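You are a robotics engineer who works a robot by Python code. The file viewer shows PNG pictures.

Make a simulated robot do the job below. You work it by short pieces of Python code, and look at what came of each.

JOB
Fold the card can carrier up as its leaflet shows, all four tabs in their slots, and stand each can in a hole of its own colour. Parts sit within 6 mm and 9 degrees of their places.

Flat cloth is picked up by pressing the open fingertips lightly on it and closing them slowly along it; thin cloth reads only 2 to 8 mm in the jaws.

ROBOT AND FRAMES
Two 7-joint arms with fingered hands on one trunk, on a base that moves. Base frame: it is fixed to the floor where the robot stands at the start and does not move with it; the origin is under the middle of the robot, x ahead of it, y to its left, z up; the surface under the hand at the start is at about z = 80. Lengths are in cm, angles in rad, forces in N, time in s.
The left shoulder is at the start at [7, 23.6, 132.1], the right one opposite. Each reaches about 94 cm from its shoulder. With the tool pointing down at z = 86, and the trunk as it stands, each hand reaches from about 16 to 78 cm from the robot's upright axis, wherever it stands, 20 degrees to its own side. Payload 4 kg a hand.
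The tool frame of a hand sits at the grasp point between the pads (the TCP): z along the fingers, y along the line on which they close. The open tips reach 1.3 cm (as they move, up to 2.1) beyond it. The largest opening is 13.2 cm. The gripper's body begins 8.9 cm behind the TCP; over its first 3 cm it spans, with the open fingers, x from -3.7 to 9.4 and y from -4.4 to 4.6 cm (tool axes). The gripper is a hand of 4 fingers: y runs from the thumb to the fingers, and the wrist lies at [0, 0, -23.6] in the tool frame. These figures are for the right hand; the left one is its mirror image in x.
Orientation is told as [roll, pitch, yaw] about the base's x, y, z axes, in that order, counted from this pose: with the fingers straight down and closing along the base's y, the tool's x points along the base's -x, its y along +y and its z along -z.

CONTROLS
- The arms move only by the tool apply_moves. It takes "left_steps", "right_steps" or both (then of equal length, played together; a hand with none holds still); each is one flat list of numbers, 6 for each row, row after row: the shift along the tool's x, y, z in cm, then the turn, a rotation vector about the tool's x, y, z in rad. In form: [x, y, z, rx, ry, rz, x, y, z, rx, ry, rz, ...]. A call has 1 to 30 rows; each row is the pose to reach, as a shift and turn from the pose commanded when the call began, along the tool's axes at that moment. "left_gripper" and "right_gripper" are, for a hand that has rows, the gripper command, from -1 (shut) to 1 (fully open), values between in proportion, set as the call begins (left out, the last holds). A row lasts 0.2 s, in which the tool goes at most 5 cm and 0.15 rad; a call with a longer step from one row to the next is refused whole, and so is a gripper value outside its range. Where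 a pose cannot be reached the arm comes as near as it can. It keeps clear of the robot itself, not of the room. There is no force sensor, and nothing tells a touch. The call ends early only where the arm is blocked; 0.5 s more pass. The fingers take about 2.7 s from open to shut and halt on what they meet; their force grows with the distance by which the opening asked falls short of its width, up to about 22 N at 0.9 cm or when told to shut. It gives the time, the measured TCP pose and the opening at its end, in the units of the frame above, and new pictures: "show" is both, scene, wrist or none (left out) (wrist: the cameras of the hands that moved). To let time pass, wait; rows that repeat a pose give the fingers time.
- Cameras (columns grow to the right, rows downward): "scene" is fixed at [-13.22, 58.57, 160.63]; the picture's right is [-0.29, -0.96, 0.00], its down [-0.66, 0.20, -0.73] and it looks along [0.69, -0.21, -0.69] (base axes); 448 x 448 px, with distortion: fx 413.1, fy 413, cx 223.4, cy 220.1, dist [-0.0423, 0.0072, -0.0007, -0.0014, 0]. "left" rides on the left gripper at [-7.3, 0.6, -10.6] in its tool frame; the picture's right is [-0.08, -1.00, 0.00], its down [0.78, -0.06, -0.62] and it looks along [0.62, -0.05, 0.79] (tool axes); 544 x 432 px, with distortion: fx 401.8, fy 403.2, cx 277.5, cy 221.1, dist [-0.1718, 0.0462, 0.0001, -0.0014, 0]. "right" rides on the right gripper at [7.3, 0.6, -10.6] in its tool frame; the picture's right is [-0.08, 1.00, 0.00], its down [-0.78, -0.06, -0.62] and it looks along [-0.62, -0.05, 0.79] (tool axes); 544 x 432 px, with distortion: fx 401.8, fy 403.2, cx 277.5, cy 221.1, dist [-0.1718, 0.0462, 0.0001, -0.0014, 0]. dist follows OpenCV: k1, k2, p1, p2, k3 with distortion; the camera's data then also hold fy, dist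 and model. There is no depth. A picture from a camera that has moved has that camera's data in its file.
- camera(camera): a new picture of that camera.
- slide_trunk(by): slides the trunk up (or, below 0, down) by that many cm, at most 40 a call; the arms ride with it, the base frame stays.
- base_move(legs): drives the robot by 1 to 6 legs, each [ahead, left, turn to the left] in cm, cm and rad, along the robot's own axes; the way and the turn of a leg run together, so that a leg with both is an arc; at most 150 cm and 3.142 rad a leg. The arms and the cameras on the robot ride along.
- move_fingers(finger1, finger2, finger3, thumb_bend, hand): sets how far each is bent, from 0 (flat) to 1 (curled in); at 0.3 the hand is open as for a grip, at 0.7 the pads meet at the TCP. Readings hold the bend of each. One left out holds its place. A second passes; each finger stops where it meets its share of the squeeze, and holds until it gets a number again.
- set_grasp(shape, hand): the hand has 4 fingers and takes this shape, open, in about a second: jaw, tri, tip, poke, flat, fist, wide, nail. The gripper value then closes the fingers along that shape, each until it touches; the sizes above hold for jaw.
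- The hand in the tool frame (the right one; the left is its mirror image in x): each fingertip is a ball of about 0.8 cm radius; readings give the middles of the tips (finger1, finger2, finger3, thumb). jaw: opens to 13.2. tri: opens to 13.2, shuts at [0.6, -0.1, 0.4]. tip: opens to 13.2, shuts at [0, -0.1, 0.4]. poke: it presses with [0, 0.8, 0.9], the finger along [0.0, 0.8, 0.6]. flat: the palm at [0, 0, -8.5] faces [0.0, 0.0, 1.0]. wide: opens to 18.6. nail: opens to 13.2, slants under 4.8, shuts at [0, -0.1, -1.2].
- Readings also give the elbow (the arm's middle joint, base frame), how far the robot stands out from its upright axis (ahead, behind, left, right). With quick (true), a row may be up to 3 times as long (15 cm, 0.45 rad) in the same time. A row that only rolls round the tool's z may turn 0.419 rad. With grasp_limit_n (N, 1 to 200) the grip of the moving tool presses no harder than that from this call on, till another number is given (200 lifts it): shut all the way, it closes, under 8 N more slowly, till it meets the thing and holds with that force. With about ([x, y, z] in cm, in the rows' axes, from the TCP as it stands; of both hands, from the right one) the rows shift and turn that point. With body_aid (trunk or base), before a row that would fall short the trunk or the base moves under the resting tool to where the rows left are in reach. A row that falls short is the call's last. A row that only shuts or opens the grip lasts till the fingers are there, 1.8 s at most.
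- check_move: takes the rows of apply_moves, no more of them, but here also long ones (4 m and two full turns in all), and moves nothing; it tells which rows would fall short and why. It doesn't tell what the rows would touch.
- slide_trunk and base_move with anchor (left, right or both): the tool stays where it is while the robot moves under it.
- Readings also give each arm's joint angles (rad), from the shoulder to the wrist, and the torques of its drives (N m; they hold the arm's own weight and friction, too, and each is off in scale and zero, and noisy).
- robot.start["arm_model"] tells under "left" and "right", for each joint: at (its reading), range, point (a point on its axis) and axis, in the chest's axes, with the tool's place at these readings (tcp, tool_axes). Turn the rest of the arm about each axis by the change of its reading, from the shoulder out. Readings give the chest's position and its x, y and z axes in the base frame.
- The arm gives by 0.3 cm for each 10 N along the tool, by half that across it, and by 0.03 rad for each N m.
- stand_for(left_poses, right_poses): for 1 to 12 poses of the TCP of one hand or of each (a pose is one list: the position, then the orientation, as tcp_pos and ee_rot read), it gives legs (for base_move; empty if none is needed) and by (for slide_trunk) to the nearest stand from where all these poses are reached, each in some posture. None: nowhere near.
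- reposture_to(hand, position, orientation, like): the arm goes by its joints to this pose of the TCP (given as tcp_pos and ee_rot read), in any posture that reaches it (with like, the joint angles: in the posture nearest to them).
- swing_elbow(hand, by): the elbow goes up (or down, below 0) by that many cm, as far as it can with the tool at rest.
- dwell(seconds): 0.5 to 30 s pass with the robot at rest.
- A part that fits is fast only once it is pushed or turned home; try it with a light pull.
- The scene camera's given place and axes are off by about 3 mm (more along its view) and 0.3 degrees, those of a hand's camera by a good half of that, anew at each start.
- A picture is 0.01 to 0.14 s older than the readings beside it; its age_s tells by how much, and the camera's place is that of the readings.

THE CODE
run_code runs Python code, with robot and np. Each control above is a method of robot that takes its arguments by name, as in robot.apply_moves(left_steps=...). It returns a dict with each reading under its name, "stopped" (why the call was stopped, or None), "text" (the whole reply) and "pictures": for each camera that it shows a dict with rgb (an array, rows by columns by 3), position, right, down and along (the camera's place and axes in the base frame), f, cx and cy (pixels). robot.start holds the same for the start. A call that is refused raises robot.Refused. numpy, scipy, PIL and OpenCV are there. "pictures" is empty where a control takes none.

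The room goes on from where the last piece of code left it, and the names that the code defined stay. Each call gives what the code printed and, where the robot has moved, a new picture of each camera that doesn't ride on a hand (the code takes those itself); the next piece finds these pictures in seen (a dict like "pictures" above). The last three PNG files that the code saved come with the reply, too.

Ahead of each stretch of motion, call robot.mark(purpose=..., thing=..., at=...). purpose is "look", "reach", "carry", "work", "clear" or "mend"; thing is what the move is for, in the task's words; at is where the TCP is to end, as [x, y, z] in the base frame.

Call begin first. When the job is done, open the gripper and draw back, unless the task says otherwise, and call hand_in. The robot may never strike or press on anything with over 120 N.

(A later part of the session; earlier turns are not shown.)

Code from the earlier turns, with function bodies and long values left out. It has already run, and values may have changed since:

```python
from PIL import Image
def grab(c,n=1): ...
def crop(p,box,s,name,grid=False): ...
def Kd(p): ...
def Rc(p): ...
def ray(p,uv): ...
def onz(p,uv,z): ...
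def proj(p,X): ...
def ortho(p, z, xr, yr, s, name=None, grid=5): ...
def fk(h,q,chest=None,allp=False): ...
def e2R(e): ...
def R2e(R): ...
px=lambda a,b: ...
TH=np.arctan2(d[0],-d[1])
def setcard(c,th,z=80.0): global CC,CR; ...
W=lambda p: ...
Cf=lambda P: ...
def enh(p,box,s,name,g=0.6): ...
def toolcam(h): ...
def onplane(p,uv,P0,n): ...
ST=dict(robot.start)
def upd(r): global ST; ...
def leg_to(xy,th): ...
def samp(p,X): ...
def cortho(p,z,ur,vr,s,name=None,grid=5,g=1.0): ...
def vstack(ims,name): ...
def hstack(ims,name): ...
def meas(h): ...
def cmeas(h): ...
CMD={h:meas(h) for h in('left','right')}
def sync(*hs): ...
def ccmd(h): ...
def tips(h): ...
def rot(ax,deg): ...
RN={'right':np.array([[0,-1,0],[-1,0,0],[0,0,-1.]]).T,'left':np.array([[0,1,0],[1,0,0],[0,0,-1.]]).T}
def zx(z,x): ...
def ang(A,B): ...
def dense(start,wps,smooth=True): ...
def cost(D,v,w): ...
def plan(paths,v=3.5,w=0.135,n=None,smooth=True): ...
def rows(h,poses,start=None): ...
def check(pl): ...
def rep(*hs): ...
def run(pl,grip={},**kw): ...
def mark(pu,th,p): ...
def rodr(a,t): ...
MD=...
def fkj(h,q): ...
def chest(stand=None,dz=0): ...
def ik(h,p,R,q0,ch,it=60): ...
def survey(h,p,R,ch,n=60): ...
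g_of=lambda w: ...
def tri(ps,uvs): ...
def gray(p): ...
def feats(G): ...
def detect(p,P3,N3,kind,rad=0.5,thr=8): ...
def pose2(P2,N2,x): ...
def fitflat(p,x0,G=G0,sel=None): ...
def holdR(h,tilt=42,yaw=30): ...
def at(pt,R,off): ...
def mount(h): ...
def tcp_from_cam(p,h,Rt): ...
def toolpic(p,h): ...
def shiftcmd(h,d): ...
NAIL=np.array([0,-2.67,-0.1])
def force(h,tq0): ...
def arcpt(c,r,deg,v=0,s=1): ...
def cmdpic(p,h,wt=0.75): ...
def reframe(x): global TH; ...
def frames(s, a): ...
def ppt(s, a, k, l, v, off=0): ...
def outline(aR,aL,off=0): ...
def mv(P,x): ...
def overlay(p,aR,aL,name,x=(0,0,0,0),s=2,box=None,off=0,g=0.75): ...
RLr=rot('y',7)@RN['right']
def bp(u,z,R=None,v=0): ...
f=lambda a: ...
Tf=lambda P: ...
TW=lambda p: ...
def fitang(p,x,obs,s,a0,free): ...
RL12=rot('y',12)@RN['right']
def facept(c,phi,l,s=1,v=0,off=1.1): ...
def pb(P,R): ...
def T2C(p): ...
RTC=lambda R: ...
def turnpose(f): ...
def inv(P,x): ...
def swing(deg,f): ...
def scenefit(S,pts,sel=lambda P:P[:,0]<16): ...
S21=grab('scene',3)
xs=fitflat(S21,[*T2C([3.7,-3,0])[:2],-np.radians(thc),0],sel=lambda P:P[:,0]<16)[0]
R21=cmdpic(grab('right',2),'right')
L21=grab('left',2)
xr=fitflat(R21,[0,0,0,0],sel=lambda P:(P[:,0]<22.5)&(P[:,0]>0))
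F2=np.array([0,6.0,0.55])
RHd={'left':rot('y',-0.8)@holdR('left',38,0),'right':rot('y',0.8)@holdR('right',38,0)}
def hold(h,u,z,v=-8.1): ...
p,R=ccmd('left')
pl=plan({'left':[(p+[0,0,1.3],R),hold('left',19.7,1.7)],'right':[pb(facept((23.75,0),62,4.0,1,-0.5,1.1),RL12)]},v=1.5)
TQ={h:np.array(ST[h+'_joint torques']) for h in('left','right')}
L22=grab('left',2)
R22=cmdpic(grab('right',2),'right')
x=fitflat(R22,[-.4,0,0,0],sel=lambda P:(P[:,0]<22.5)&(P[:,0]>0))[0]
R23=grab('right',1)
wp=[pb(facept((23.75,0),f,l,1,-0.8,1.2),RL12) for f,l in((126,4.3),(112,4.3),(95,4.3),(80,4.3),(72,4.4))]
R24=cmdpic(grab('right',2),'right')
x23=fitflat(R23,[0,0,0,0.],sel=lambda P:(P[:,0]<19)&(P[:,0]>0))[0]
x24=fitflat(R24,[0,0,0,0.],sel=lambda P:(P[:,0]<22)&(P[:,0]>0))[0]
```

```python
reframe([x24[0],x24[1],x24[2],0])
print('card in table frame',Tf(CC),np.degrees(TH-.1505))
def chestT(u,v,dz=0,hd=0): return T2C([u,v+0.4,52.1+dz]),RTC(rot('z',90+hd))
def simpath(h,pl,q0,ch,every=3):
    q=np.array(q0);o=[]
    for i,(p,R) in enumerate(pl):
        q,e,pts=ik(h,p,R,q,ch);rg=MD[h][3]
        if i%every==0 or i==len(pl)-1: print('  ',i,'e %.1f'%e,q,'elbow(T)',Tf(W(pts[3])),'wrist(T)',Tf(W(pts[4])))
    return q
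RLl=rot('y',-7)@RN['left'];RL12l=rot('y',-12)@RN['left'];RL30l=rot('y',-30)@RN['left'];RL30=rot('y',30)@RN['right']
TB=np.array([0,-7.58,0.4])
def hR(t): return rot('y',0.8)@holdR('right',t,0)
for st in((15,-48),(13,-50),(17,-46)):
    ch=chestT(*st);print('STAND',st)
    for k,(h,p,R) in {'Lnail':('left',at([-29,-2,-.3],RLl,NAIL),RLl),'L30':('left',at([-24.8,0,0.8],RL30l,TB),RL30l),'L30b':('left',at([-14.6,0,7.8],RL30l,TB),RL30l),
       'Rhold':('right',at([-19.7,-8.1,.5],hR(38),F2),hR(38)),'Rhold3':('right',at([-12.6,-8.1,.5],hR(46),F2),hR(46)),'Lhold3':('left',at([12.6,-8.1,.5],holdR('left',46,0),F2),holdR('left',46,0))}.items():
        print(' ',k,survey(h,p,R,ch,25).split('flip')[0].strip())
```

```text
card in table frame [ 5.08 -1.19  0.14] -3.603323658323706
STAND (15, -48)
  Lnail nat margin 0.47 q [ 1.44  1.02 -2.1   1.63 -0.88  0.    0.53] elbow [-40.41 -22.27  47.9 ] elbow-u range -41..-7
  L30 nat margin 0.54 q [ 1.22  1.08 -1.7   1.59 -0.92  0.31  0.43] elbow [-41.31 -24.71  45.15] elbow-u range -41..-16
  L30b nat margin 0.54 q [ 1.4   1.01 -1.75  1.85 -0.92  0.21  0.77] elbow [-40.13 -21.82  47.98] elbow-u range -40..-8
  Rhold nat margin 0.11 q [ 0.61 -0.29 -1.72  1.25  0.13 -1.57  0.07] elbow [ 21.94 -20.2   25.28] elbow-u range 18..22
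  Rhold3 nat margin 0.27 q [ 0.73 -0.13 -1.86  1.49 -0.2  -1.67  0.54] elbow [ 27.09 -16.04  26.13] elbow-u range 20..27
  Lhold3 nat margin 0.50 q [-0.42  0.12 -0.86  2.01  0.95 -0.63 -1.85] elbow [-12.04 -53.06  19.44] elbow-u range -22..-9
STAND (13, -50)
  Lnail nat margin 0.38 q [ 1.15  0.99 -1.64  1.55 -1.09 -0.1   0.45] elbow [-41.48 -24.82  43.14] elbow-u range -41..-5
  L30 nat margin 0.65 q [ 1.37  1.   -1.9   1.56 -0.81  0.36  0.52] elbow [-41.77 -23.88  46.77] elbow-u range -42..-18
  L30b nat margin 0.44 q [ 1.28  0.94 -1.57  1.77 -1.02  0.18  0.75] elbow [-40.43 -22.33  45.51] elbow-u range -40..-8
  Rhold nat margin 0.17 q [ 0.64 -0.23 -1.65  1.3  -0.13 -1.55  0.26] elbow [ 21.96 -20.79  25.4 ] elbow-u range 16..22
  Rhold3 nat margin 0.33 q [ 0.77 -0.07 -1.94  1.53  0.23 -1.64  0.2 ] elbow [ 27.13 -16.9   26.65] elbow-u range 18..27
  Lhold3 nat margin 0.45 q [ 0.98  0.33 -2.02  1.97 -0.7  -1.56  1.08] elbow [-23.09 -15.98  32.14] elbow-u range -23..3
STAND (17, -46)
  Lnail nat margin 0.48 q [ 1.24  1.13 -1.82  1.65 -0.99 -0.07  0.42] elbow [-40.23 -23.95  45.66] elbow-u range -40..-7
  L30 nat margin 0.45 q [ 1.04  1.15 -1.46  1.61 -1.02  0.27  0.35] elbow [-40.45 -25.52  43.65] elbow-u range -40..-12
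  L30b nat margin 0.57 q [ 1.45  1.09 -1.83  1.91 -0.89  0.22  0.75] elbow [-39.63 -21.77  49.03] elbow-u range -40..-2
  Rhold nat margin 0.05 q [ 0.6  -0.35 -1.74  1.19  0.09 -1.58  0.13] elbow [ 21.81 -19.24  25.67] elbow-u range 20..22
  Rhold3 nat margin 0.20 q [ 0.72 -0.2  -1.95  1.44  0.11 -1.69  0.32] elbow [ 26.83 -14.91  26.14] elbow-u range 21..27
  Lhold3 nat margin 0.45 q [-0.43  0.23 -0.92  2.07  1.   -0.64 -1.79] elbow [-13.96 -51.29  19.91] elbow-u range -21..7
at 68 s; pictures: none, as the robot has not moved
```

```python
for st in((20,-48,0,18),(21,-50,0,25),(19,-50,-6,18)):
    ch=chestT(*st);print('STAND',st)
    for k,(h,p,R) in {'Lnail':('left',at([-29,-2,-.3],RLl,NAIL),RLl),'L30':('left',at([-24.8,0,0.8],RL30l,TB),RL30l),'L4':('left',[-4,0,6],RLl),
       'Rhold':('right',at([-19.7,-8.1,.5],hR(38),F2),hR(38)),'Rhold3':('right',at([-12.6,-8.1,.5],hR(46),F2),hR(46)),'Rhold4':('right',at([-4,-8.1,.5],hR(46),F2),hR(46)),'Lhold3':('left',at([12.6,-8.1,.5],holdR('left',46,0),F2),holdR('left',46,0)),
       'R30':('right',at([24.8,0,0.8],RL30,TB),RL30),'R4':('right',[4,0,6],RLr)}.items():
        print(' ',k,survey(h,p,R,ch,25).split('flip')[0].strip())
```

```text
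STAND (20, -48, 0, 18)
  Lnail nat margin 0.37 q [ 1.49  0.54 -2.2   1.27 -0.86  0.24  0.42] elbow [-32.48 -25.12  47.85] elbow-u range -32..-8
  L30 nat margin 0.56 q [ 1.43  0.58 -2.01  1.2  -0.89  0.57  0.34] elbow [-33.02 -26.    46.67] elbow-u range -33..-17
  L4 nat margin 0.11 q [ 1.25  0.33 -1.56  1.45 -1.35 -0.19  0.71] elbow [-25.97 -21.06  41.47] elbow-u range -26..2
  Rhold nat margin 0.22 q [ 0.64 -0.18 -1.53  1.26 -0.03 -1.66  0.3 ] elbow [ 21.25 -15.19  25.18] elbow-u range 14..21
  Rhold3 nat margin 0.21 q [ 0.63 -0.04 -1.55  1.45 -0.64 -1.79  0.92] elbow [ 25.4  -13.15  24.28] elbow-u range 22..25
  Rhold4 nat margin 0.17 q [ 0.69  0.2  -1.76  1.76 -0.22 -1.84  0.69] elbow [33.01 -8.87 25.09] elbow-u range 22..33
  Lhold3 nat margin 0.55 q [-0.11  0.32 -1.15  1.97  0.82 -0.83 -1.61] elbow [-13.18 -53.15  18.19] elbow-u range -22..14
  R30 nat margin 0.45 q [ 1.2   1.12 -1.84  2.06 -0.59 -0.21  1.09] elbow [59.06 -4.34 44.73] elbow-u range 14..60
  R4 nat margin 0.48 q [ 1.55  0.32 -2.04  1.73 -0.98 -0.11  1.76] elbow [32.57  3.87 50.09] elbow-u range 25..36
STAND (21, -50, 0, 25)
  Lnail nat margin 0.45 q [ 1.39  0.3  -2.05  0.91 -1.01  0.29  0.21] elbow [-27.35 -27.26  44.57] elbow-u range -27..-11
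  L30 nat margin 0.50 q [ 1.41  0.27 -2.05  0.83 -0.96  0.74  0.21] elbow [-26.6  -26.42  45.34] elbow-u range -27..-9
  L4 nat margin 0.28 q [ 1.41  0.1  -1.83  1.25 -1.19  0.04  0.65] elbow [-21.79 -22.98  45.88] elbow-u range -22..-2
  Rhold nat margin 0.32 q [ 0.65 -0.08 -1.48  1.3   0.11 -1.67  0.2 ] elbow [ 21.13 -14.63  24.9 ] elbow-u range 15..21
  Rhold3 nat margin 0.22 q [ 0.74  0.07 -1.75  1.52  0.21 -1.79  0.34] elbow [ 24.95 -10.28  25.88] elbow-u range 20..25
  Rhold4 nat margin 0.16 q [ 0.77  0.28 -1.86  1.79  0.18 -1.84  0.47] elbow [31.18 -6.62 26.95] elbow-u range 26..33
  Lhold3 nat margin 0.62 q [ 0.24  0.38 -1.45  1.89  0.69 -0.97 -1.24] elbow [-17.61 -50.05  19.68] elbow-u range -25..14
  R30 nat margin 0.46 q [ 0.18  1.09 -0.58  2.05 -0.98 -0.31  0.91] elbow [ 60.07 -10.89  35.13] elbow-u range 25..60
  R4 nat margin 0.47 q [ 1.54  0.47 -2.03  1.76 -0.99 -0.13  1.76] elbow [32.63  4.3  49.82] elbow-u range 26..36
STAND (19, -50, -6, 18)
  Lnail nat margin 0.24 q [ 1.38  0.6  -1.74  1.24 -1.23  0.06  0.27] elbow [-34.17 -28.61  39.89] elbow-u range -34..-10
  L30 nat margin 0.45 q [ 1.6   0.55 -2.11  1.27 -0.84  0.66  0.47] elbow [-33.63 -27.12  45.48] elbow-u range -34..-32
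  L4 nat margin 0.34 q [ 1.61  0.25 -1.93  1.52 -1.13  0.14  0.9 ] elbow [-25.45 -20.23  46.5 ] elbow-u range -26..-17
  Rhold nat margin 0.23 q [ 0.69 -0.12 -1.51  1.43  0.22 -1.78  0.03] elbow [ 21.51 -14.9   19.99] elbow-u range 20..22
  Rhold3 nat margin 0.12 q [ 0.83  0.03 -1.81  1.66  0.38 -1.89  0.13] elbow [25.24 -9.91 22.08] elbow-u range 25..27
  Rhold4 nat margin 0.09 q [ 0.83  0.26 -1.83  1.93  0.17 -1.92  0.36] elbow [32.86 -7.41 22.25] elbow-u range 25..35
  Lhold3 nat margin 0.40 q [ 1.13  0.35 -2.08  2.11 -0.15 -1.4   0.39] elbow [-26.88 -25.78  30.33] elbow-u range -27..13
  R30 nat margin 0.38 q [ 1.44  1.18 -1.92  2.13 -0.69 -0.11  1.18] elbow [59.37 -6.58 42.88] elbow-u range 17..59
  R4 nat margin 0.41 q [ 1.78  0.32 -2.16  1.81 -0.9   0.05  1.83] elbow [32.16  1.49 51.52] elbow-u range 29..36
at 68 s; pictures: none, as the robot has not moved
```

```python
pl_,Rl_=ccmd('left');pr,Rr_=ccmd('right')
mark('clear','right end flap',pr+[-1,0,7])
run(plan({'left':[(pl_+[0,-0.3,2],Rl_),(pl_+[-2,-2,6],Rl_)],'right':[(pr+[0,0,4],Rr_),(pr+[-1,1,7.5],Rr_)]}))
mark('reach','left end flap',[-26,-2,2])
upd(robot.set_grasp(shape='nail',hand='left'))
upd(robot.move_fingers(finger1=1.0,finger2=0.38,finger3=1.0,thumb_bend=0.38,hand='right'))
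b0=np.array(ST['robot x, y, heading']);off0={h:CMD[h] for h in CMD}
r=upd(robot.base_move(legs=[leg_to(TW([19,-49,0]),.1505+np.radians(16))]));sync()
print(Tf(ST['robot x, y, heading'][:2]+[80]),np.degrees(ST['robot x, y, heading'][2]-.1505));rep('left','right');print(ST['right_bend'])
plL=plan({'left':[([-18,-6,6],rot('z',8)@rot('x',15)@RLl),(at([-29.9,-1.8,2.0],RLl,NAIL),RLl)],'right':[(at([-19.7,-8.1,3.5],hR(38),F2),hR(38))]})
check(plL)
for h in plL: simpath(h,plL[h],ST[h+'_joint angles'],chest())
```

```text
left tcp [ 12.26 -10.7    6.85] err [ 0.15 -0.09  0.05] rerr [-0.18 -0.06 -0.01] elbow [ -0.37 -54.92  20.39] w 7.25 q [-0.506, 0.136, -0.756, 2.365, 1.154, -0.92, -2.229]
   tips(tool) [[-2.29, 1.15, -3.31], [0.0, 5.75, 0.67], [2.27, 1.13, -3.22], [-0.02, -6.54, 0.4]] tq [-0.49, -2.34, -1.2, 7.78, -0.57, 0.6, 0.03]
right tcp [21.95  0.28 10.66] err [-0.11  0.09 -0.08] rerr [ 0.11 -0.14  0.09] elbow [55.59 -3.05 49.07] w 4.06 q [1.517, 0.347, -1.838, 1.813, -1.098, -0.106, 1.492]
   tips(tool) [[2.32, 10.23, -1.35], [-0.03, 2.99, -1.08], [-2.33, 10.3, -1.3], [-0.05, -2.99, -1.27]] tq [19.58, 2.41, 8.96, 1.73, 0.47, 0.26, 0.01]
[ 18.91 -49.01   0.  ] 15.899578814880343
left tcp [ -5.28 -17.18   6.83] err [0. 0. 0.] rerr [0. 0. 0.] elbow [ -5.31 -62.92  20.31] w 13.08 q [-0.506, 0.136, -0.757, 2.363, 1.154, -0.918, -2.227]
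   tips(tool) [[-2.26, 10.23, -1.22], [0.08, 7.41, 0.49], [2.3, 10.22, -1.21], [-0.08, -7.56, 0.38]] tq [-0.99, -1.79, -1.5, 8.07, -0.63, 0.51, 0.01]
right tcp [ 0.86 -3.96 10.65] err [0. 0. 0.] rerr [0. 0. 0.] elbow [33.99  2.33 48.95] w 4.2 q [1.515, 0.347, -1.838, 1.812, -1.096, -0.106, 1.492]
   tips(tool) [[2.33, -1.32, -0.6], [0.0, 6.02, 0.55], [-2.38, -1.31, -0.58], [-0.01, -6.4, 0.34]] tq [19.26, 1.69, 8.85, 1.6, 0.49, 0.27, -0.02]
[0.81, 0.38, 0.81, 0.4]
left hand would fall short: row 6 (row 6: the arm would meet the other arm; short by 2.5 cm and 0.07 rad; another posture of the arm reaches the last pose; with body_aid the robot looks for a place from which the rows are in reach)
right hand would fall short: row 5, 7, 8, 9 (row 5: the arm would meet the other arm; short by 0.4 cm and 0.017 rad; another posture of the arm reaches the last pose; with body_aid the robot looks for a place from which the rows are in reach)
left fingertips at the last pose, as now bent (base frame): [[55.2, 56.8, 84.7], [57.3, 59.6, 82.7], [59.8, 57.2, 84.7], [56.0, 74.5, 81.1]]
right fingertips at the last pose, as now bent (base frame): [[49.1, 51.3, 83.0], [50.9, 58.8, 83.7], [52.7, 51.6, 85.9], [51.9, 46.5, 83.6]]
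   0 e 0.0 [-0.43  0.11 -0.69  2.34  1.17 -1.05 -2.28] elbow(T) [ -3.91 -61.36  19.51] wrist(T) [  5.53 -35.71  26.43]
   3 e 0.0 [ 0.03  0.2  -0.52  2.07  1.33 -1.7  -2.49] elbow(T) [-11.81 -46.99  17.86] wrist(T) [ -3.73 -21.31  26.21]
   6 e 0.0 [ 0.33  0.15 -0.29  1.58  1.15 -1.96 -2.71] elbow(T) [-13.55 -36.61  20.52] wrist(T) [-13.78  -8.85  25.37]
   8 e 0.0 [ 0.48  0.11 -0.18  1.26  1.04 -1.92 -2.82] elbow(T) [-13.65 -31.72  22.94] wrist(T) [-17.98  -3.88  24.02]
   0 e 0.0 [ 1.51  0.3  -1.85  1.79 -1.1  -0.15  1.53] elbow(T) [37.53 -1.42 49.16] wrist(T) [10.63 -4.28 41.2 ]
   3 e 0.0 [ 1.47 -0.01 -1.92  1.67 -1.22 -0.43  1.86] elbow(T) [27.15 -3.9  47.72] wrist(T) [  1.93 -12.13  38.16]
   6 e 0.0 [ 1.38 -0.39 -2.04  1.33 -1.38 -0.57  2.11] elbow(T) [ 16.43 -11.25  44.87] wrist(T) [ -7.55 -20.4   33.19]
   8 e 0.0 [ 0.71 -0.36 -1.26  1.02 -1.47 -1.67  1.47] elbow(T) [ 19.41 -19.95  28.86] wrist(T) [ -8.52 -16.75  26.77]
at 73 s; pictures: scene
```

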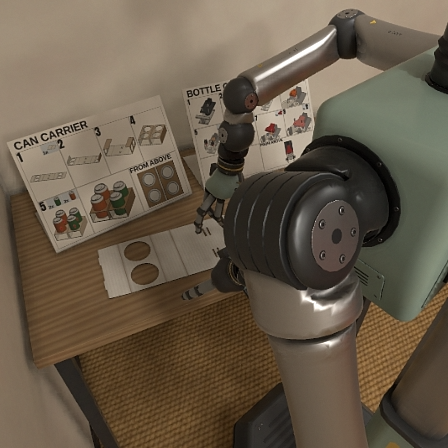

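```python
def simjoint(h,q1,n=9):
    q0=np.array(ST[h+'_joint angles']);ch=chest()
    for t in np.linspace(0,1,n):
        P,O,pts,J=fkj(h,q0+(q1-q0)*t);p=ch[1]@P+ch[0];R=ch[1]@O
        print('  tcp',p,'z',R[:,2],'lowest tip %.1f'%(p+np.array(ST[h+'_fingertips'])@R.T)[:,2].min(),'elbow(T)',Tf(W(ch[1]@pts[3]+ch[0])),'wrist',ch[1]@pts[4]+ch[0])
pLh=at([-29.9,-1.8,7],RLl,NAIL)
qL,e,pts=ik('left',pLh,RLl,[1.5,0.5,-2.15,1.35,-0.9,0.24,0.42],chest());print(qL,e);simjoint('left',qL)
pRh=at([-17,-8.6,6],hR(38),F2)
qR,e,pts=ik('right',pRh,hR(38),[0.7,-0.12,-1.6,1.35,-0.2,-1.6,0.5],chest());print(qR,e);simjoint('right',qR)
```

```text
[ 1.63  0.64 -2.15  1.39 -0.99  0.25  0.45] 0.001202954454925783
  tcp [ -5.11 -17.58   6.98] z [-0.16  0.6  -0.79] lowest tip 6.5 elbow(T) [ -3.92 -63.93  20.61] wrist [  4.12 -37.19  26.36]
  tcp [ 1.96 -5.66 14.07] z [-0.04  0.85 -0.53] lowest tip 13.3 elbow(T) [ -7.97 -56.28  18.08] wrist [  5.46 -33.06  25.14]
  tcp [11.76  0.32 19.97] z [ 0.2   0.94 -0.27] lowest tip 19.0 elbow(T) [-12.16 -48.39  17.87] wrist [  5.69 -29.18  23.7 ]
  tcp [20.73  0.97 20.94] z [ 0.5   0.85 -0.15] lowest tip 19.5 elbow(T) [-16.31 -40.9   19.96] wrist [  4.28 -25.05  22.17]
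  tcp [24.63 -0.81 16.03] z [ 0.72  0.65 -0.23] lowest tip 14.7 elbow(T) [-20.25 -34.36  24.11] wrist [  0.88 -20.31  21.16]
  tcp [20.51 -2.    7.95] z [ 0.77  0.44 -0.46] lowest tip 6.6 elbow(T) [-23.82 -29.28  29.95] wrist [ -4.59 -14.98  21.59]
  tcp [ 8.26 -1.5   1.55] z [ 0.63  0.26 -0.73] lowest tip -0.8 elbow(T) [-26.91 -26.03  36.98] wrist [-11.86  -9.59  24.36]
  tcp [-9.2  -0.62  0.94] z [ 0.38  0.13 -0.92] lowest tip -1.5 elbow(T) [-29.44 -24.81  44.61] wrist [-20.35  -5.1   30.01]
  tcp [-27.23  -1.8    7.23] z [ 0.12  0.   -0.99] lowest tip 5.9 elbow(T) [-31.37 -25.66  52.2 ] wrist [-29.29  -2.66  38.44]
[ 0.62 -0.09 -1.41  1.51 -0.27 -1.8   0.39] 0.000302766667705607
  tcp [ 1.16 -4.39 10.86] z [-0.2  -0.05 -0.98] lowest tip 9.2 elbow(T) [39.24 -1.33 49.42] wrist [ 7.24 -1.86 41.61]
  tcp [-5.12 -4.82  9.55] z [-0.35  0.04 -0.94] lowest tip 7.2 elbow(T) [37.42 -1.88 45.78] wrist [ 5.39 -3.58 38.89]
  tcp [-10.52  -5.23   9.16] z [-0.47  0.14 -0.87] lowest tip 6.5 elbow(T) [35.73 -2.92 42.14] wrist [ 3.68 -5.55 36.33]
  tcp [-14.64  -5.41   9.31] z [-0.54  0.25 -0.8 ] lowest tip 6.5 elbow(T) [34.16 -4.44 38.58] wrist [ 2.12 -7.72 33.95]
  tcp [-17.17  -5.35   9.58] z [-0.56  0.38 -0.74] lowest tip 6.8 elbow(T) [32.73 -6.43 35.19] wrist [  0.69 -10.04  31.79]
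  tcp [-17.96  -5.25   9.55] z [-0.51  0.49 -0.71] lowest tip 7.0 elbow(T) [31.43 -8.84 32.02] wrist [ -0.59 -12.47  29.83]
  tcp [-17.05  -5.49   8.96] z [-0.39  0.59 -0.71] lowest tip 6.9 elbow(T) [ 30.24 -11.63  29.15] wrist [ -1.74 -14.98  28.09]
  tcp [-14.61  -6.57   7.81] z [-0.22  0.63 -0.74] lowest tip 6.5 elbow(T) [ 29.17 -14.77  26.62] wrist [ -2.76 -17.53  26.56]
  tcp [-10.99  -8.94   6.35] z [-0.01  0.62 -0.79] lowest tip 5.4 elbow(T) [ 28.21 -18.18  24.5 ] wrist [ -3.66 -20.1   25.21]
at 73 s; pictures: none, as the robot has not moved
```

```python
def swivel(h,p,R,q0,ch,sgn=1,steps=60):
    q,e,pts=ik(h,p,R,q0,ch);out=[(q,pts[3])];prev=None;rg=MD[h][3]
    for i in range(steps):
        P,O,pp,J=fkj(h,q);n=np.linalg.svd(J)[2][-1]
        if prev is None: n=n*np.sign(fkj(h,q+n*.01)[2][3][2]-pp[3][2])*sgn
        else: n=n*np.sign(n@prev)
        prev=n;q2=q+0.12*n
        if (q2<rg[:,0]).any() or (q2>rg[:,1]).any(): break
        q,e,pts=ik(h,p,R,q2,ch);out.append((q,pts[3]))
    return out
q=np.array(ST['left_joint angles'])
for p,R in (ccmd('left'),([-12,-13,7],rot('z',12)@rot('x',30)@RN['left']),([-18,-9,7],rot('z',8)@rot('x',20)@RLl),(pLh,RLl)):
    o=swivel('left',p,R,q,chest());q=o[0][0];print('pose',p)
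    for qq,el in o[::6]+[o[-1]]: print('   ',qq,Tf(W(el)))
```

```text
pose [ -5.28 -17.18   6.83]
    [-0.49  0.13 -0.75  2.35  1.15 -0.93 -2.22] [ -4.   -63.53  20.42]
    [-0.74 -0.27 -0.46  2.37  0.73 -0.86 -2.39] [ 10.27 -65.53  25.72]
    [-0.77 -0.35 -0.42  2.37  0.66 -0.85 -2.42] [ 12.61 -65.1   26.99]
pose [-12, -13, 7]
    [-0.18  0.26 -0.65  2.27  1.31 -1.39 -2.33] [-11.52 -54.28  18.15]
    [-0.26  0.32 -0.56  2.3   0.79 -1.39 -1.85] [-12.98 -57.42  19.09]
    [-0.32  0.33 -0.41  2.31  0.24 -1.39 -1.41] [-13.   -59.31  19.63]
    [-0.33  0.3  -0.26  2.31 -0.31 -1.39 -0.98] [-12.52 -59.26  19.51]
    [-0.27  0.27 -0.15  2.29 -0.86 -1.39 -0.53] [-12.23 -57.16  18.87]
    [-0.16  0.25 -0.12  2.26 -1.38 -1.39 -0.05] [-12.75 -53.5   18.28]
    [-0.14  0.25 -0.12  2.26 -1.46 -1.39  0.03] [-13.01 -52.8   18.25]
pose [-18, -9, 7]
    [ 0.01  0.11 -0.26  2.05  1.13 -1.79 -2.6 ] [ -9.15 -46.66  17.5 ]
    [ 0.07  0.23 -0.39  2.02  1.4  -1.86 -2.71] [-13.39 -45.64  18.3 ]
pose [-27.24  -1.8    7.23]
    [ 0.45  0.1  -0.09  1.46  0.62 -2.01 -2.46] [-13.59 -32.86  22.28]
    [ 0.45  0.1  -0.09  1.46  0.62 -2.01 -2.46] [-13.59 -32.86  22.28]
at 73 s; pictures: none, as the robot has not moved
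```

```python
q00=np.array(ST['left_joint angles'])
for p in([-20,-9,8],[-24,-6,8],[-24,-6,4],[-22,-12,8],[-26,-3,8]):
  for tl,yw in((30,16),(38,16),(45,16),(38,30),(45,30),(38,0)):
    R=rot('z',yw)@rot('x',tl)@RN['left'];q=q00
    for pp,RR in plan({'left':[(p,R)]},v=2)['left']: q,e,pts=ik('left',pp,RR,q,chest())
    o=swivel('left',p,R,q,chest());els=np.array([Tf(W(x[1])) for x in o])
    print(p,tl,yw,'q',q,'z %.0f->%.0f mono %s minu %.0f'%(els[0,2],els[:,2].max(),(np.diff(els[:np.argmax(els[:,2])+1,2])>-0.02).all(),els[:,0].min()),o[-1][0])
```

```text
[-20, -9, 8] 30 16 q [-0.15  0.03 -0.22  2.17  0.89 -1.46 -2.32] z 17->18 mono True minu -5 [-0.04 -0.14  0.34  2.12 -1.44 -1.48 -0.55]
[-20, -9, 8] 38 16 q [-0.33 -0.12  0.05  2.23 -0.03 -1.24 -1.72] z 18->20 mono True minu 1 [-0.29 -0.4   0.11  2.22  0.3  -1.23 -2.29]
[-20, -9, 8] 45 16 q [-0.38  0.34 -0.16  2.23 -0.04 -1.03 -1.21] z 20->49 mono True minu -38 [ 1.53  0.91 -2.53  2.23  0.23 -1.08  0.28]
[-20, -9, 8] 38 30 q [-0.18  0.1  -0.42  2.17  1.14 -1.19 -2.16] z 17->56 mono True minu -35 [ 1.76  0.44 -2.55  2.19 -0.83 -0.97  1.78]
[-20, -9, 8] 45 30 q [-0.28  0.21 -0.45  2.19  0.88 -1.03 -1.82] z 18->53 mono True minu -37 [ 1.66  0.38 -2.53  2.18 -1.02 -1.15  2.  ]
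[-20, -9, 8] 38 0 q [-0.11 -0.09  0.43  2.13 -1.4  -1.15 -0.87] z 17->17 mono True minu -4 [-0.08 -0.16  0.49  2.13 -1.45 -1.18 -0.91]
[-24, -6, 8] 30 16 q [-0.06 -0.11  0.    2.07  0.58 -1.46 -2.26] z 17->18 mono True minu -3 [ 0.07 -0.11 -0.09  1.99  1.37 -1.46 -2.97]
[-24, -6, 8] 38 16 q [-0.17 -0.23  0.23  2.12 -0.19 -1.27 -1.76] z 18->20 mono True minu 2 [-0.13 -0.39  0.26  2.12  0.15 -1.27 -2.22]
[-24, -6, 8] 45 16 q [-0.27  0.19  0.04  2.13 -0.34 -1.03 -1.17] z 18->51 mono True minu -39 [ 1.63  0.91 -2.56  2.13  0.07 -0.94  0.43]
[-24, -6, 8] 38 30 q [-0.13  0.06 -0.24  2.09  0.79 -1.24 -1.97] z 17->56 mono True minu -37 [ 1.77  0.6  -2.55  2.1  -0.64 -0.89  1.44]
[-24, -6, 8] 45 30 q [-0.22  0.18 -0.28  2.11  0.58 -1.08 -1.65] z 18->54 mono True minu -37 [ 1.71  0.6  -2.56  2.11 -0.57 -1.09  1.4 ]
[-24, -6, 8] 38 0 q [ 0.04 -0.1   0.53  1.98 -1.47 -1.18 -0.91] z 18->18 mono True minu -5 [ 0.04 -0.1   0.53  1.98 -1.47 -1.18 -0.91]
[-24, -6, 4] 30 16 q [-0.11 -0.18  0.14  2.    0.14 -1.35 -1.98] z 18->20 mono True minu 0 [ 0.01 -0.39  0.19  1.96  0.81 -1.29 -2.78]
[-24, -6, 4] 38 16 q [-0.21 -0.02  0.14  2.02 -0.31 -1.14 -1.44] z 17->20 mono True minu -4 [-0.15 -0.4   0.33  2.03 -0.03 -1.17 -2.11]
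[-24, -6, 4] 45 16 q [-0.28  0.32 -0.09  2.03 -0.19 -0.92 -1.14] z 19->48 mono True minu -38 [ 1.5   0.86 -2.55  2.03  0.21 -0.92  0.35]
[-24, -6, 4] 38 30 q [-0.19  0.08 -0.19  2.01  0.49 -1.14 -1.7 ] z 17->52 mono True minu -36 [ 1.64  0.62 -2.52  2.01 -0.53 -0.93  1.31]
[-24, -6, 4] 45 30 q [-0.24  0.22 -0.29  2.02  0.46 -0.98 -1.49] z 18->50 mono True minu -36 [ 1.58  0.63 -2.54  2.02 -0.36 -1.12  1.18]
[-24, -6, 4] 38 0 q [-0.11  0.13  0.27  1.93 -1.04 -1.   -1.02] z 18->51 mono True minu -39 [ 1.62  0.94 -2.55  1.99  0.01 -0.58  0.24]
[-22, -12, 8] 30 16 q [-0.25 -0.14  0.01  2.24  0.52 -1.45 -2.25] z 18->19 mono True minu 1 [-0.02 -0.36  0.62  2.18 -1.45 -1.5  -0.87]
[-22, -12, 8] 38 16 q [-0.34 -0.15  0.28  2.26 -0.58 -1.21 -1.35] z 19->20 mono True minu 1 [-0.31 -0.37  0.35  2.27 -0.41 -1.24 -1.73]
[-22, -12, 8] 45 16 q [-0.45  0.53 -0.13  2.27 -0.14 -0.96 -0.96] z 24->47 mono True minu -39 [ 1.42  1.08 -2.49  2.27  0.43 -1.01 -0.03]
[-22, -12, 8] 38 30 q [-0.3   0.17 -0.32  2.25  0.86 -1.21 -1.92] z 18->54 mono True minu -37 [ 1.71  0.66 -2.52  2.25 -0.75 -1.06  1.53]
[-22, -12, 8] 45 30 q [-0.37  0.33 -0.38  2.26  0.71 -1.04 -1.61] z 20->52 mono True minu -38 [ 1.65  0.63 -2.55  2.25 -0.72 -1.26  1.55]
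[-22, -12, 8] 38 0 q [-0.26  0.35  0.23  2.19 -1.19 -0.91 -0.6 ] z 20->50 mono True minu -40 [ 1.62  1.18 -2.49  2.24 -0.05 -0.68  0.08]
[-26, -3, 8] 30 16 q [ 0.04 -0.13  0.06  1.96  0.51 -1.46 -2.25] z 18->19 mono True minu -3 [ 0.17 -0.2   0.04  1.89  1.26 -1.42 -2.99]
[-26, -3, 8] 38 16 q [-0.06 -0.23  0.26  2.02 -0.14 -1.28 -1.83] z 18->20 mono True minu 1 [ 0.   -0.4   0.3   2.02  0.29 -1.28 -2.37]
[-26, -3, 8] 45 16 q [-0.16  0.07  0.13  2.03 -0.4  -1.06 -1.28] z 17->51 mono True minu -38 [ 1.65  0.89 -2.51  2.04 -0.02 -0.85  0.51]
[-26, -3, 8] 38 30 q [-0.05  0.01 -0.15  1.99  0.68 -1.24 -1.95] z 17->20 mono True minu -6 [ 0.03 -0.39  0.11  1.98  0.87 -1.1  -2.58]
[-26, -3, 8] 45 30 q [-0.14  0.12 -0.19  2.02  0.46 -1.09 -1.64] z 17->53 mono True minu -37 [ 1.7   0.65 -2.51  2.02 -0.49 -1.    1.24]
[-26, -3, 8] 38 0 q [ 0.24 -0.38  0.82  1.89 -1.26 -1.39 -1.49] z 21->21 mono True minu 2 [ 0.24 -0.38  0.82  1.89 -1.26 -1.39 -1.49]
at 73 s; pictures: none, as the robot has not moved
```

```python
for p in([-10,-14,8],[-14,-12,8],[-14,-8,8],[-17,-8,8]):
  for tl,yw in((38,22),(38,30),(42,22),(32,30),(32,38)):
    R=rot('z',yw)@rot('x',tl)@RN['left'];q=q00
    for pp,RR in plan({'left':[(p,R)]},v=2)['left']: q,e,pts=ik('left',pp,RR,q,chest())
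    o=swivel('left',p,R,q,chest());els=np.array([Tf(W(x[1])) for x in o]);qs=np.array([x[0] for x in o])
    print(p,tl,yw,'q',q,'z %.0f->%.0f minu %.0f at v %.0f max|j5| %.2f'%(els[0,2],els[:,2].max(),els[:,0].min(),els[np.argmin(els[:,0]),1],abs(qs[:,4]).max()),o[-1][0])
```

```text
[-10, -14, 8] 38 22 q [-0.37  0.04 -0.64  2.31  1.28 -1.   -2.37] z 19->23 minu -2 at v -59 max|j5| 1.28 [-0.54 -0.32 -0.4   2.33  0.95 -0.92 -2.53]
[-10, -14, 8] 38 30 q [-0.36 -0.09 -0.64  2.28  1.4  -0.88 -2.44] z 19->23 minu 2 at v -57 max|j5| 1.40 [-0.51 -0.36 -0.46  2.3   1.11 -0.8  -2.53]
[-10, -14, 8] 42 22 q [-0.41  0.13 -0.67  2.32  1.14 -0.92 -2.15] z 19->25 minu -5 at v -61 max|j5| 1.14 [-0.65 -0.37 -0.34  2.34  0.66 -0.83 -2.37]
[-10, -14, 8] 32 30 q [-0.34 -0.36 -0.47  2.27  1.47 -0.89 -2.8 ] z 21->21 minu 10 at v -53 max|j5| 1.47 [-0.34 -0.36 -0.47  2.27  1.47 -0.89 -2.8 ]
[-10, -14, 8] 32 38 q [-0.35 -0.4  -0.49  2.24  1.47 -0.78 -2.68] z 22->22 minu 11 at v -53 max|j5| 1.47 [-0.35 -0.4  -0.49  2.24  1.47 -0.78 -2.68]
[-14, -12, 8] 38 22 q [-0.3   0.13 -0.54  2.28  1.14 -1.13 -2.2 ] z 18->21 minu -6 at v -57 max|j5| 1.14 [-0.44 -0.35 -0.25  2.29  0.87 -1.03 -2.52]
[-14, -12, 8] 38 30 q [-0.27 -0.03 -0.55  2.24  1.37 -1.01 -2.41] z 18->22 minu -1 at v -55 max|j5| 1.37 [-0.41 -0.4  -0.3   2.26  1.04 -0.9  -2.57]
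[-14, -12, 8] 42 22 q [-0.36  0.21 -0.56  2.29  0.95 -1.04 -1.96] z 19->51 minu -36 at v -37 max|j5| 1.37 [ 1.61  0.24 -2.5   2.27 -1.25 -1.18  2.23]
[-14, -12, 8] 32 30 q [-0.23 -0.36 -0.32  2.23  1.47 -0.99 -2.88] z 20->20 minu 9 at v -50 max|j5| 1.47 [-0.23 -0.36 -0.32  2.23  1.47 -0.99 -2.88]
[-14, -12, 8] 32 38 q [-0.23 -0.4  -0.34  2.2   1.47 -0.88 -2.75] z 21->21 minu 10 at v -49 max|j5| 1.47 [-0.23 -0.4  -0.34  2.2   1.47 -0.88 -2.75]
[-14, -8, 8] 38 22 q [-0.19  0.06 -0.53  2.18  1.15 -1.16 -2.25] z 17->20 minu -5 at v -53 max|j5| 1.15 [-0.29 -0.33 -0.28  2.19  0.99 -1.04 -2.56]
[-14, -8, 8] 38 30 q [-0.16 -0.08 -0.53  2.13  1.38 -1.03 -2.42] z 18->20 minu -1 at v -50 max|j5| 1.38 [-0.27 -0.37 -0.32  2.15  1.14 -0.92 -2.57]
[-14, -8, 8] 42 22 q [-0.25  0.13 -0.54  2.19  0.96 -1.07 -2.01] z 18->54 minu -35 at v -39 max|j5| 1.06 [ 1.69  0.25 -2.52  2.19 -0.96 -1.08  1.94]
[-14, -8, 8] 32 30 q [-0.12 -0.39 -0.3   2.11  1.47 -0.99 -2.85] z 20->20 minu 8 at v -46 max|j5| 1.47 [-0.12 -0.39 -0.3   2.11  1.47 -0.99 -2.85]
[-14, -8, 8] 32 38 q [-0.12 -0.4  -0.33  2.08  1.47 -0.89 -2.7 ] z 20->20 minu 9 at v -46 max|j5| 1.47 [-0.12 -0.4  -0.33  2.08  1.47 -0.89 -2.7 ]
[-17, -8, 8] 38 22 q [-0.22  0.1  -0.41  2.19  0.89 -1.21 -2.05] z 18->55 minu -35 at v -36 max|j5| 0.90 [ 1.73  0.48 -2.51  2.2  -0.71 -1.    1.51]
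[-17, -8, 8] 38 30 q [-0.14  0.   -0.48  2.14  1.31 -1.11 -2.33] z 17->20 minu -4 at v -51 max|j5| 1.31 [-0.24 -0.38 -0.22  2.16  1.07 -0.98 -2.58]
[-17, -8, 8] 42 22 q [-0.28  0.18 -0.41  2.2   0.7  -1.12 -1.82] z 18->54 minu -36 at v -38 max|j5| 0.70 [ 1.7   0.46 -2.54  2.2  -0.69 -1.11  1.54]
[-17, -8, 8] 32 30 q [-0.07 -0.36 -0.22  2.1   1.47 -1.06 -2.89] z 20->20 minu 7 at v -45 max|j5| 1.47 [-0.07 -0.36 -0.22  2.1   1.47 -1.06 -2.89]
[-17, -8, 8] 32 38 q [-0.07 -0.4  -0.23  2.08  1.47 -0.94 -2.78] z 20->20 minu 8 at v -44 max|j5| 1.47 [-0.07 -0.4  -0.23  2.08  1.47 -0.94 -2.78]
at 73 s; pictures: none, as the robot has not moved
```

```python
for p in([-12,0,4],[-14,4,4],[-18,0,4],[-18,4,4],[-22,3,4]):
  for tl,yw in((38,22),(42,22),(42,30),(46,35),(34,10)):
    R=rot('z',yw)@rot('x',tl)@RN['left'];q=q00
    for pp,RR in plan({'left':[(p,R)]},v=2)['left']: q,e,pts=ik('left',pp,RR,q,chest())
    o=swivel('left',p,R,q,chest());els=np.array([Tf(W(x[1])) for x in o]);qs=np.array([x[0] for x in o])
    if els[:,2].max()>40: print(p,tl,yw,'q',q,'z %.0f->%.0f minu %.1f at v %.0f max|j5| %.2f'%(els[0,2],els[:,2].max(),els[:,0].min(),els[np.argmin(els[:,0]),1],abs(qs[:,4]).max()),o[-1][0])
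print(ST['stands out'],ST['left_elbow'],ST['right_elbow'],ST['robot x, y, heading'])
```

```text
[-18, 0, 4] 42 22 q [-0.11  0.05 -0.32  1.91  0.47 -1.04 -1.7 ] z 17->51 minu -33.4 at v -34 max|j5| 0.50 [ 1.63  0.41 -2.51  1.91 -0.49 -0.93  1.31]
[-22, 3, 4] 46 35 q [ 0.02  0.01 -0.38  1.74  0.77 -0.92 -1.73] z 17->51 minu -31.6 at v -33 max|j5| 0.77 [ 1.61  0.27 -2.52  1.74 -0.76 -0.89  1.73]
[51.2, 28.8, 34.3, 39.1] [-2.38, 39.64, 100.45] [66.05, 6.2, 129.09] [15.55, 19.02, 0.428]
at 73 s; pictures: none, as the robot has not moved
```

```python
def jeval(h,q0,q1):
    ch=chest();P_=[];E=[];Z=[]
    for t in np.linspace(0,1,11):
        P,O,pts,J=fkj(h,q0+(q1-q0)*t);p=ch[1]@P+ch[0];R=ch[1]@O;P_.append(p);E.append(Tf(W(ch[1]@pts[3]+ch[0])));Z.append((p+np.array(ST[h+'_fingertips'])@R.T)[:,2].min())
    P_=np.array(P_);d=P_[-1]-P_[0];dev=np.linalg.norm(np.cross(P_-P_[0],d),axis=1).max()/max(np.linalg.norm(d),1e-6)
    return dev,min(Z),P_[:,1].max(),P_[:,0].max(),np.array(E)[:,0].min()
res=[]
for p in([-20,-9,8],[-24,-6,8],[-24,-10,9],[-18,-14,9]):
  for tl,yw in((38,0),(45,16),(30,0),(20,0),(45,0)):
    R=rot('z',yw)@rot('x',tl)@RN['left']
    o=swivel('left',p,R,[1.6,0.8,-2.4,2.1,-0.3,-0.8,0.6],chest(),-1)
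    for q1,el in o[::3]:
        if el[2]>33: res.append((jeval('left',q00,q1),p,tl,yw,q1,el[2]))
res.sort(key=lambda r:r[0][0])
for r in res[:14]: print(np.array(r[0]),*r[1:])
```

```text
[  3.72   6.54 -11.95  -5.11 -33.73] [-18, -14, 9] 45 0 [-0.32  1.09 -0.46  2.34 -0.12 -0.77 -0.58] 34.672368597989916
[  5.28   6.54 -11.19  -5.11 -36.09] [-18, -14, 9] 45 0 [-0.14  1.2  -0.71  2.34 -0.   -0.77 -0.53] 37.429975870845155
[  5.71   6.54  -7.91  -5.11 -35.45] [-24, -10, 9] 45 0 [-0.15  1.14 -0.44  2.19 -0.32 -0.63 -0.39] 36.04527488990228
[  5.76   6.54  -8.89  -5.11 -35.46] [-24, -10, 9] 45 16 [ 0.02  1.12 -0.73  2.24 -0.07 -0.95 -0.32] 35.079953475395875
[  5.85   6.54 -12.03  -4.65 -35.51] [-18, -14, 9] 45 16 [ 0.22  1.11 -1.27  2.36  0.62 -1.06 -0.75] 34.588882015494164
[  7.32   6.54  -7.06  -5.11 -35.33] [-20, -9, 8] 45 0 [ 0.03  1.11 -0.71  2.2  -0.21 -0.73 -0.42] 34.75663183728727
[  7.46   6.54 -10.23  -5.11 -37.41] [-18, -14, 9] 45 0 [ 0.08  1.27 -0.98  2.34  0.08 -0.77 -0.49] 39.34620194348463
[  7.6    6.54  -7.26  -5.11 -37.31] [-24, -10, 9] 45 0 [ 0.04  1.25 -0.7   2.19 -0.22 -0.62 -0.33] 39.06957434659864
[  7.7    6.54  -8.16  -4.81 -35.18] [-20, -9, 8] 45 16 [ 0.25  1.07 -1.07  2.23  0.14 -1.04 -0.4 ] 33.79536114397807
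[  7.89   6.54  -9.46  -5.11 -34.46] [-18, -14, 9] 38 0 [-0.14  1.08 -0.46  2.34 -0.54 -0.85 -0.24] 34.20394799425038
[  8.07   6.54  -8.08  -5.11 -37.08] [-24, -10, 9] 45 16 [ 0.24  1.2  -0.99  2.24 -0.02 -0.94 -0.23] 37.63698090041326
[  8.08   6.54 -11.12  -2.45 -36.67] [-18, -14, 9] 45 16 [ 0.45  1.14 -1.53  2.36  0.67 -1.07 -0.68] 36.39033499339756
[  8.7    6.54  -4.21  -5.11 -35.85] [-24, -6, 8] 45 0 [ 0.14  1.11 -0.7   2.08 -0.33 -0.63 -0.34] 35.212123008646614
[  8.99   6.54  -5.16  -5.11 -35.67] [-24, -6, 8] 45 16 [ 0.29  1.08 -0.94  2.13 -0.14 -0.95 -0.21] 34.53562524542174
at 73 s; pictures: none, as the robot has not moved
```

```python
_,pT,tl,yw,q1,_=res[0];RT=rot('x',45)@RN['left']
mark('reach','left end flap',pT)
upd(robot.reposture_to(hand='left',position=W(pT).tolist(),orientation=R2e(CR@RT).tolist(),like=q1.tolist()))
CMD['left']=(W(pT),CR@RT);rep('left','right');print(ST['right_bend'])
def elbowinfo():
    x,y,h=ST['robot x, y, heading'];e=np.array(ST['left_elbow']);ly=-(e[0]-x)*np.sin(h)+(e[1]-y)*np.cos(h)
    print('left elbow table',Tf(e),'radius seen %.1f'%(ST['stands out'][2]-ly))
elbowinfo()
pl=plan({'left':[(at([-29.9,-1.8,3.0],RLl,NAIL),RLl)]});check(pl);simpath('left',pl['left'],ST['left_joint angles'],chest(),1)
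```

```text
left tcp [-18.11 -14.01   8.89] err [-0.11 -0.01 -0.11] rerr [ 0.15 -0.2  -0.03] elbow [-34.86 -61.11  34.92] w 13.07 q [-0.34, 1.1, -0.463, 2.356, -0.086, -0.773, -0.599]
   tips(tool) [[-2.26, 10.23, -1.22], [0.08, 7.41, 0.49], [2.3, 10.22, -1.21], [-0.08, -7.56, 0.38]] tq [4.38, 8.83, 5.0, 7.22, 1.0, 0.42, 0.01]
right tcp [ 0.81 -3.99 10.66] err [-0.05 -0.03  0.01] rerr [ 0.    0.   -0.11] elbow [33.99  2.33 48.95] w 4.96 q [1.515, 0.347, -1.838, 1.815, -1.096, -0.108, 1.492]
   tips(tool) [[2.29, -2.18, -4.18], [0.0, 6.02, 0.55], [-2.28, -2.2, -4.16], [0.04, -6.25, 0.42]] tq [19.58, 1.29, 8.79, 1.6, 0.5, 0.26, -0.09]
[0.98, 0.38, 0.98, 0.36]
left elbow table [-33.55 -59.99  35.06] radius seen 8.7
every row is in reach
left fingertips at the last pose, as now bent (base frame): [[55.2, 56.7, 85.8], [57.2, 59.5, 83.8], [59.7, 57.1, 85.8], [55.9, 74.3, 82.1]]
   0 e 0.0 [-0.19  1.09 -0.47  2.31 -0.36 -0.79 -0.38] elbow(T) [-34.53 -57.65  34.35] wrist(T) [-21.24 -33.35  29.12]
   1 e 0.0 [ 0.07  1.01 -0.49  2.2  -0.83 -0.77 -0.07] elbow(T) [-34.42 -52.81  32.52] wrist(T) [-23.21 -26.96  31.65]
   2 e 0.0 [ 0.28  0.91 -0.53  2.04 -1.17 -0.71  0.09] elbow(T) [-33.59 -47.55  31.03] wrist(T) [-24.64 -20.91  33.18]
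   3 e 0.0 [ 0.46  0.81 -0.58  1.84 -1.38 -0.65  0.14] elbow(T) [-32.5  -42.31  30.6 ] wrist(T) [-26.06 -15.06  33.87]
   4 e 0.0 [ 0.68  0.75 -0.74  1.6  -1.47 -0.55  0.15] elbow(T) [-32.13 -37.04  32.5 ] wrist(T) [-27.29  -9.32  34.14]
   5 e 0.0 [ 0.92  0.69 -1.01  1.32 -1.47 -0.4   0.11] elbow(T) [-31.45 -31.53  36.05] wrist(T) [-28.06  -3.62  34.14]
   6 e 0.0 [ 1.03  0.63 -1.13  1.15 -1.47 -0.31  0.06] elbow(T) [-30.27 -28.64  37.69] wrist(T) [-28.37  -0.77  33.95]
at 76 s; pictures: scene
```

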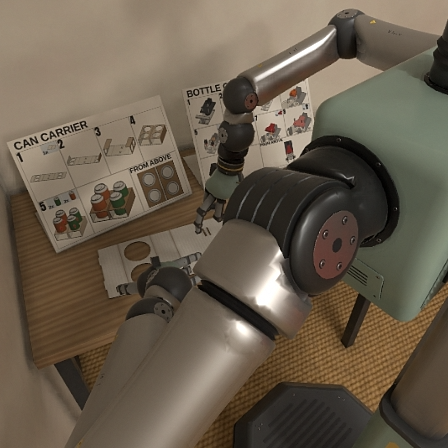

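```python
R25=grab('right',2);L25=grab('left',2);enh(R25,(0,0,544,432),2,'a.png',0.7)
overlay(L25,[0,0,88],[0,0,0],'b.png');print(fitflat(R25,[0,0,0,0])[:3],fitflat(L25,[0,0,0,0])[:3])
```

```text
(array([ 0.38, -0.19,  0.  , -0.12]), np.int64(45), np.float64(0.014122316007842332)) (array([-0.16, -0.08,  0.  , -0.32]), np.int64(84), np.float64(0.03393195215779782))
at 76 s; pictures: a.png, b.png
```

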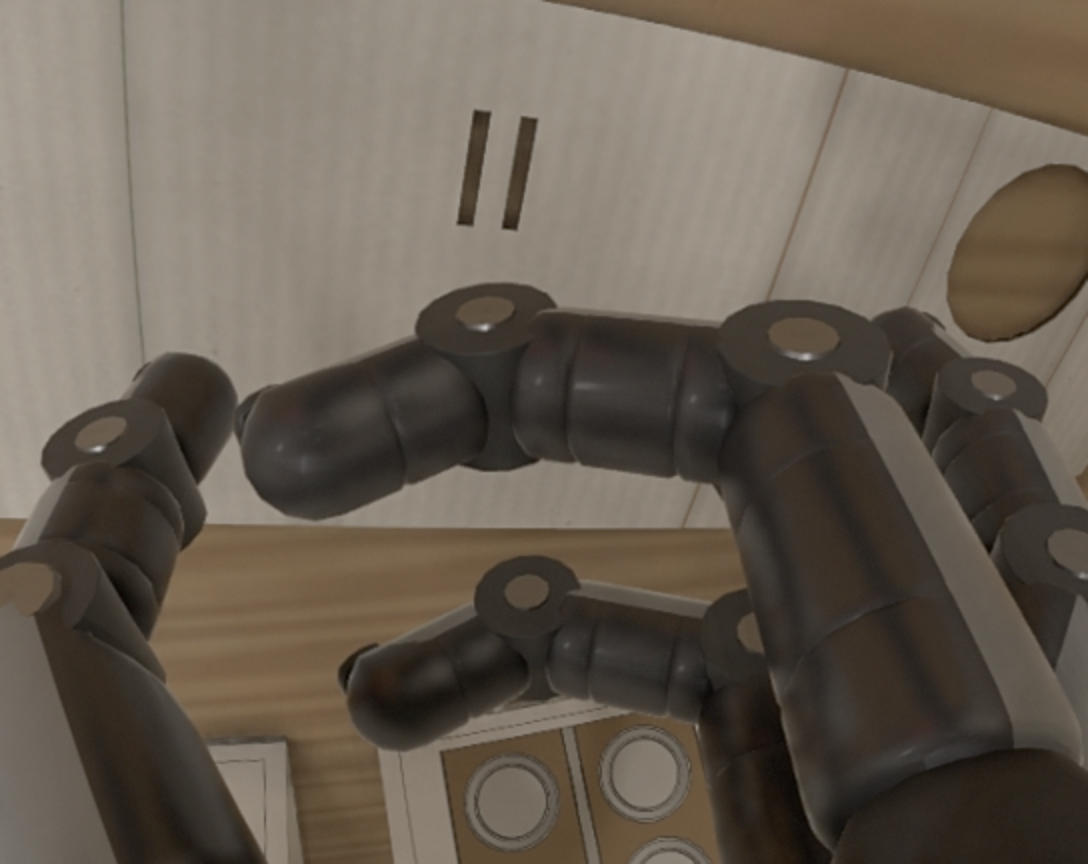

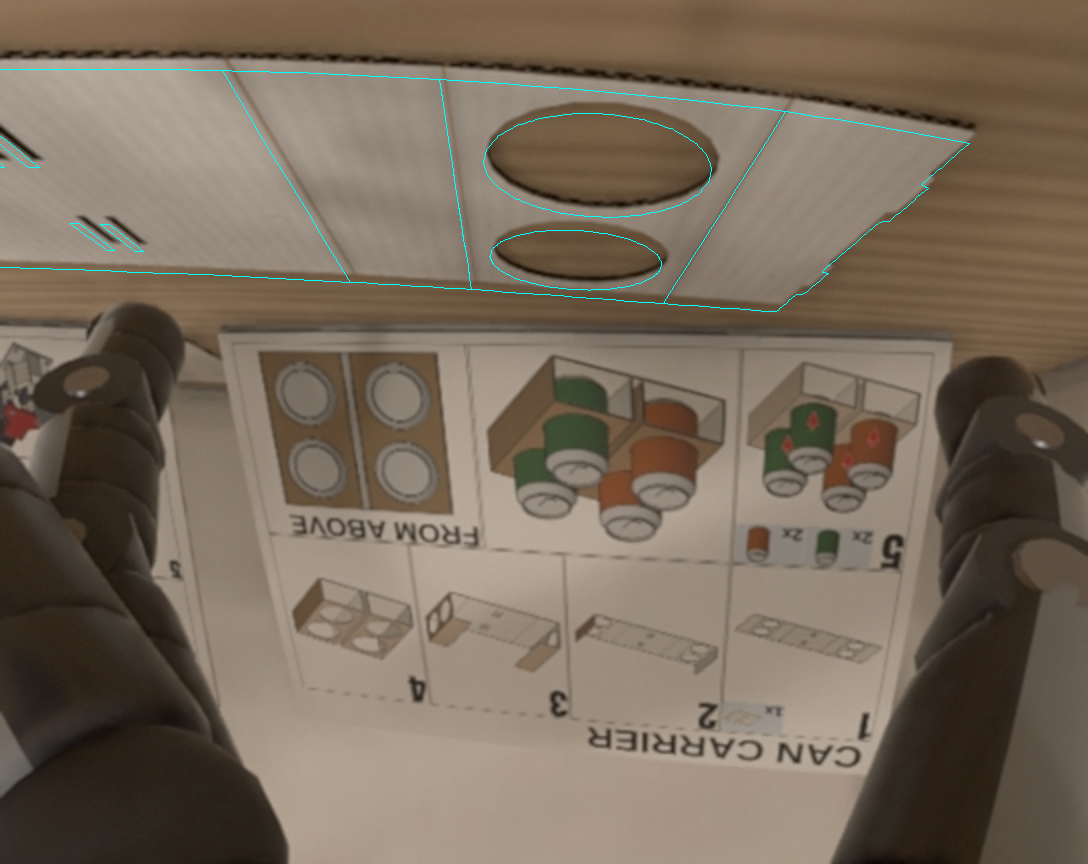

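```python
TR=toolpic(R25,'right')
print(onplane(TR,np.array([(485,313),(803,338)])/2,[3.2,0,0],np.array([1.,0,0])),onplane(TR,np.array([(527,592),(755,632)])/2,[-1.4,0,0],np.array([1.,0,0])))
print('f2',onplane(TR,np.array([(993,383),(1078,552)])/2,[.9,0,0],np.array([1.,0,0])),'thumb',onplane(TR,np.array([(102,433),(25,590)])/2,[1,0,0],np.array([1.,0,0])))
TL=toolpic(L22,'left');print('left curled',onplane(TL,np.array([(317,274),(10,355)])/2,[-3.2,0,0],np.array([1.,0,0])))
Image.fromarray(L25['rgb'][160:390,105:480]).rotate(180).resize((1312,805),Image.BICUBIC).save('a.png')
```

```text
[[ 3.2  -0.47 -3.03]
 [ 3.2   2.7  -3.93]] [[-1.4  -0.48 -2.88]
 [-1.4   2.63 -3.83]]
f2 [[ 0.9   6.3  -1.63]
 [ 0.9   5.9  -4.9 ]] thumb [[ 1.   -6.62 -1.65]
 [ 1.   -6.2  -4.75]]
left curled [[-3.2   3.75  0.27]
 [-3.2   6.62 -2.81]]
at 76 s; pictures: a.png
```

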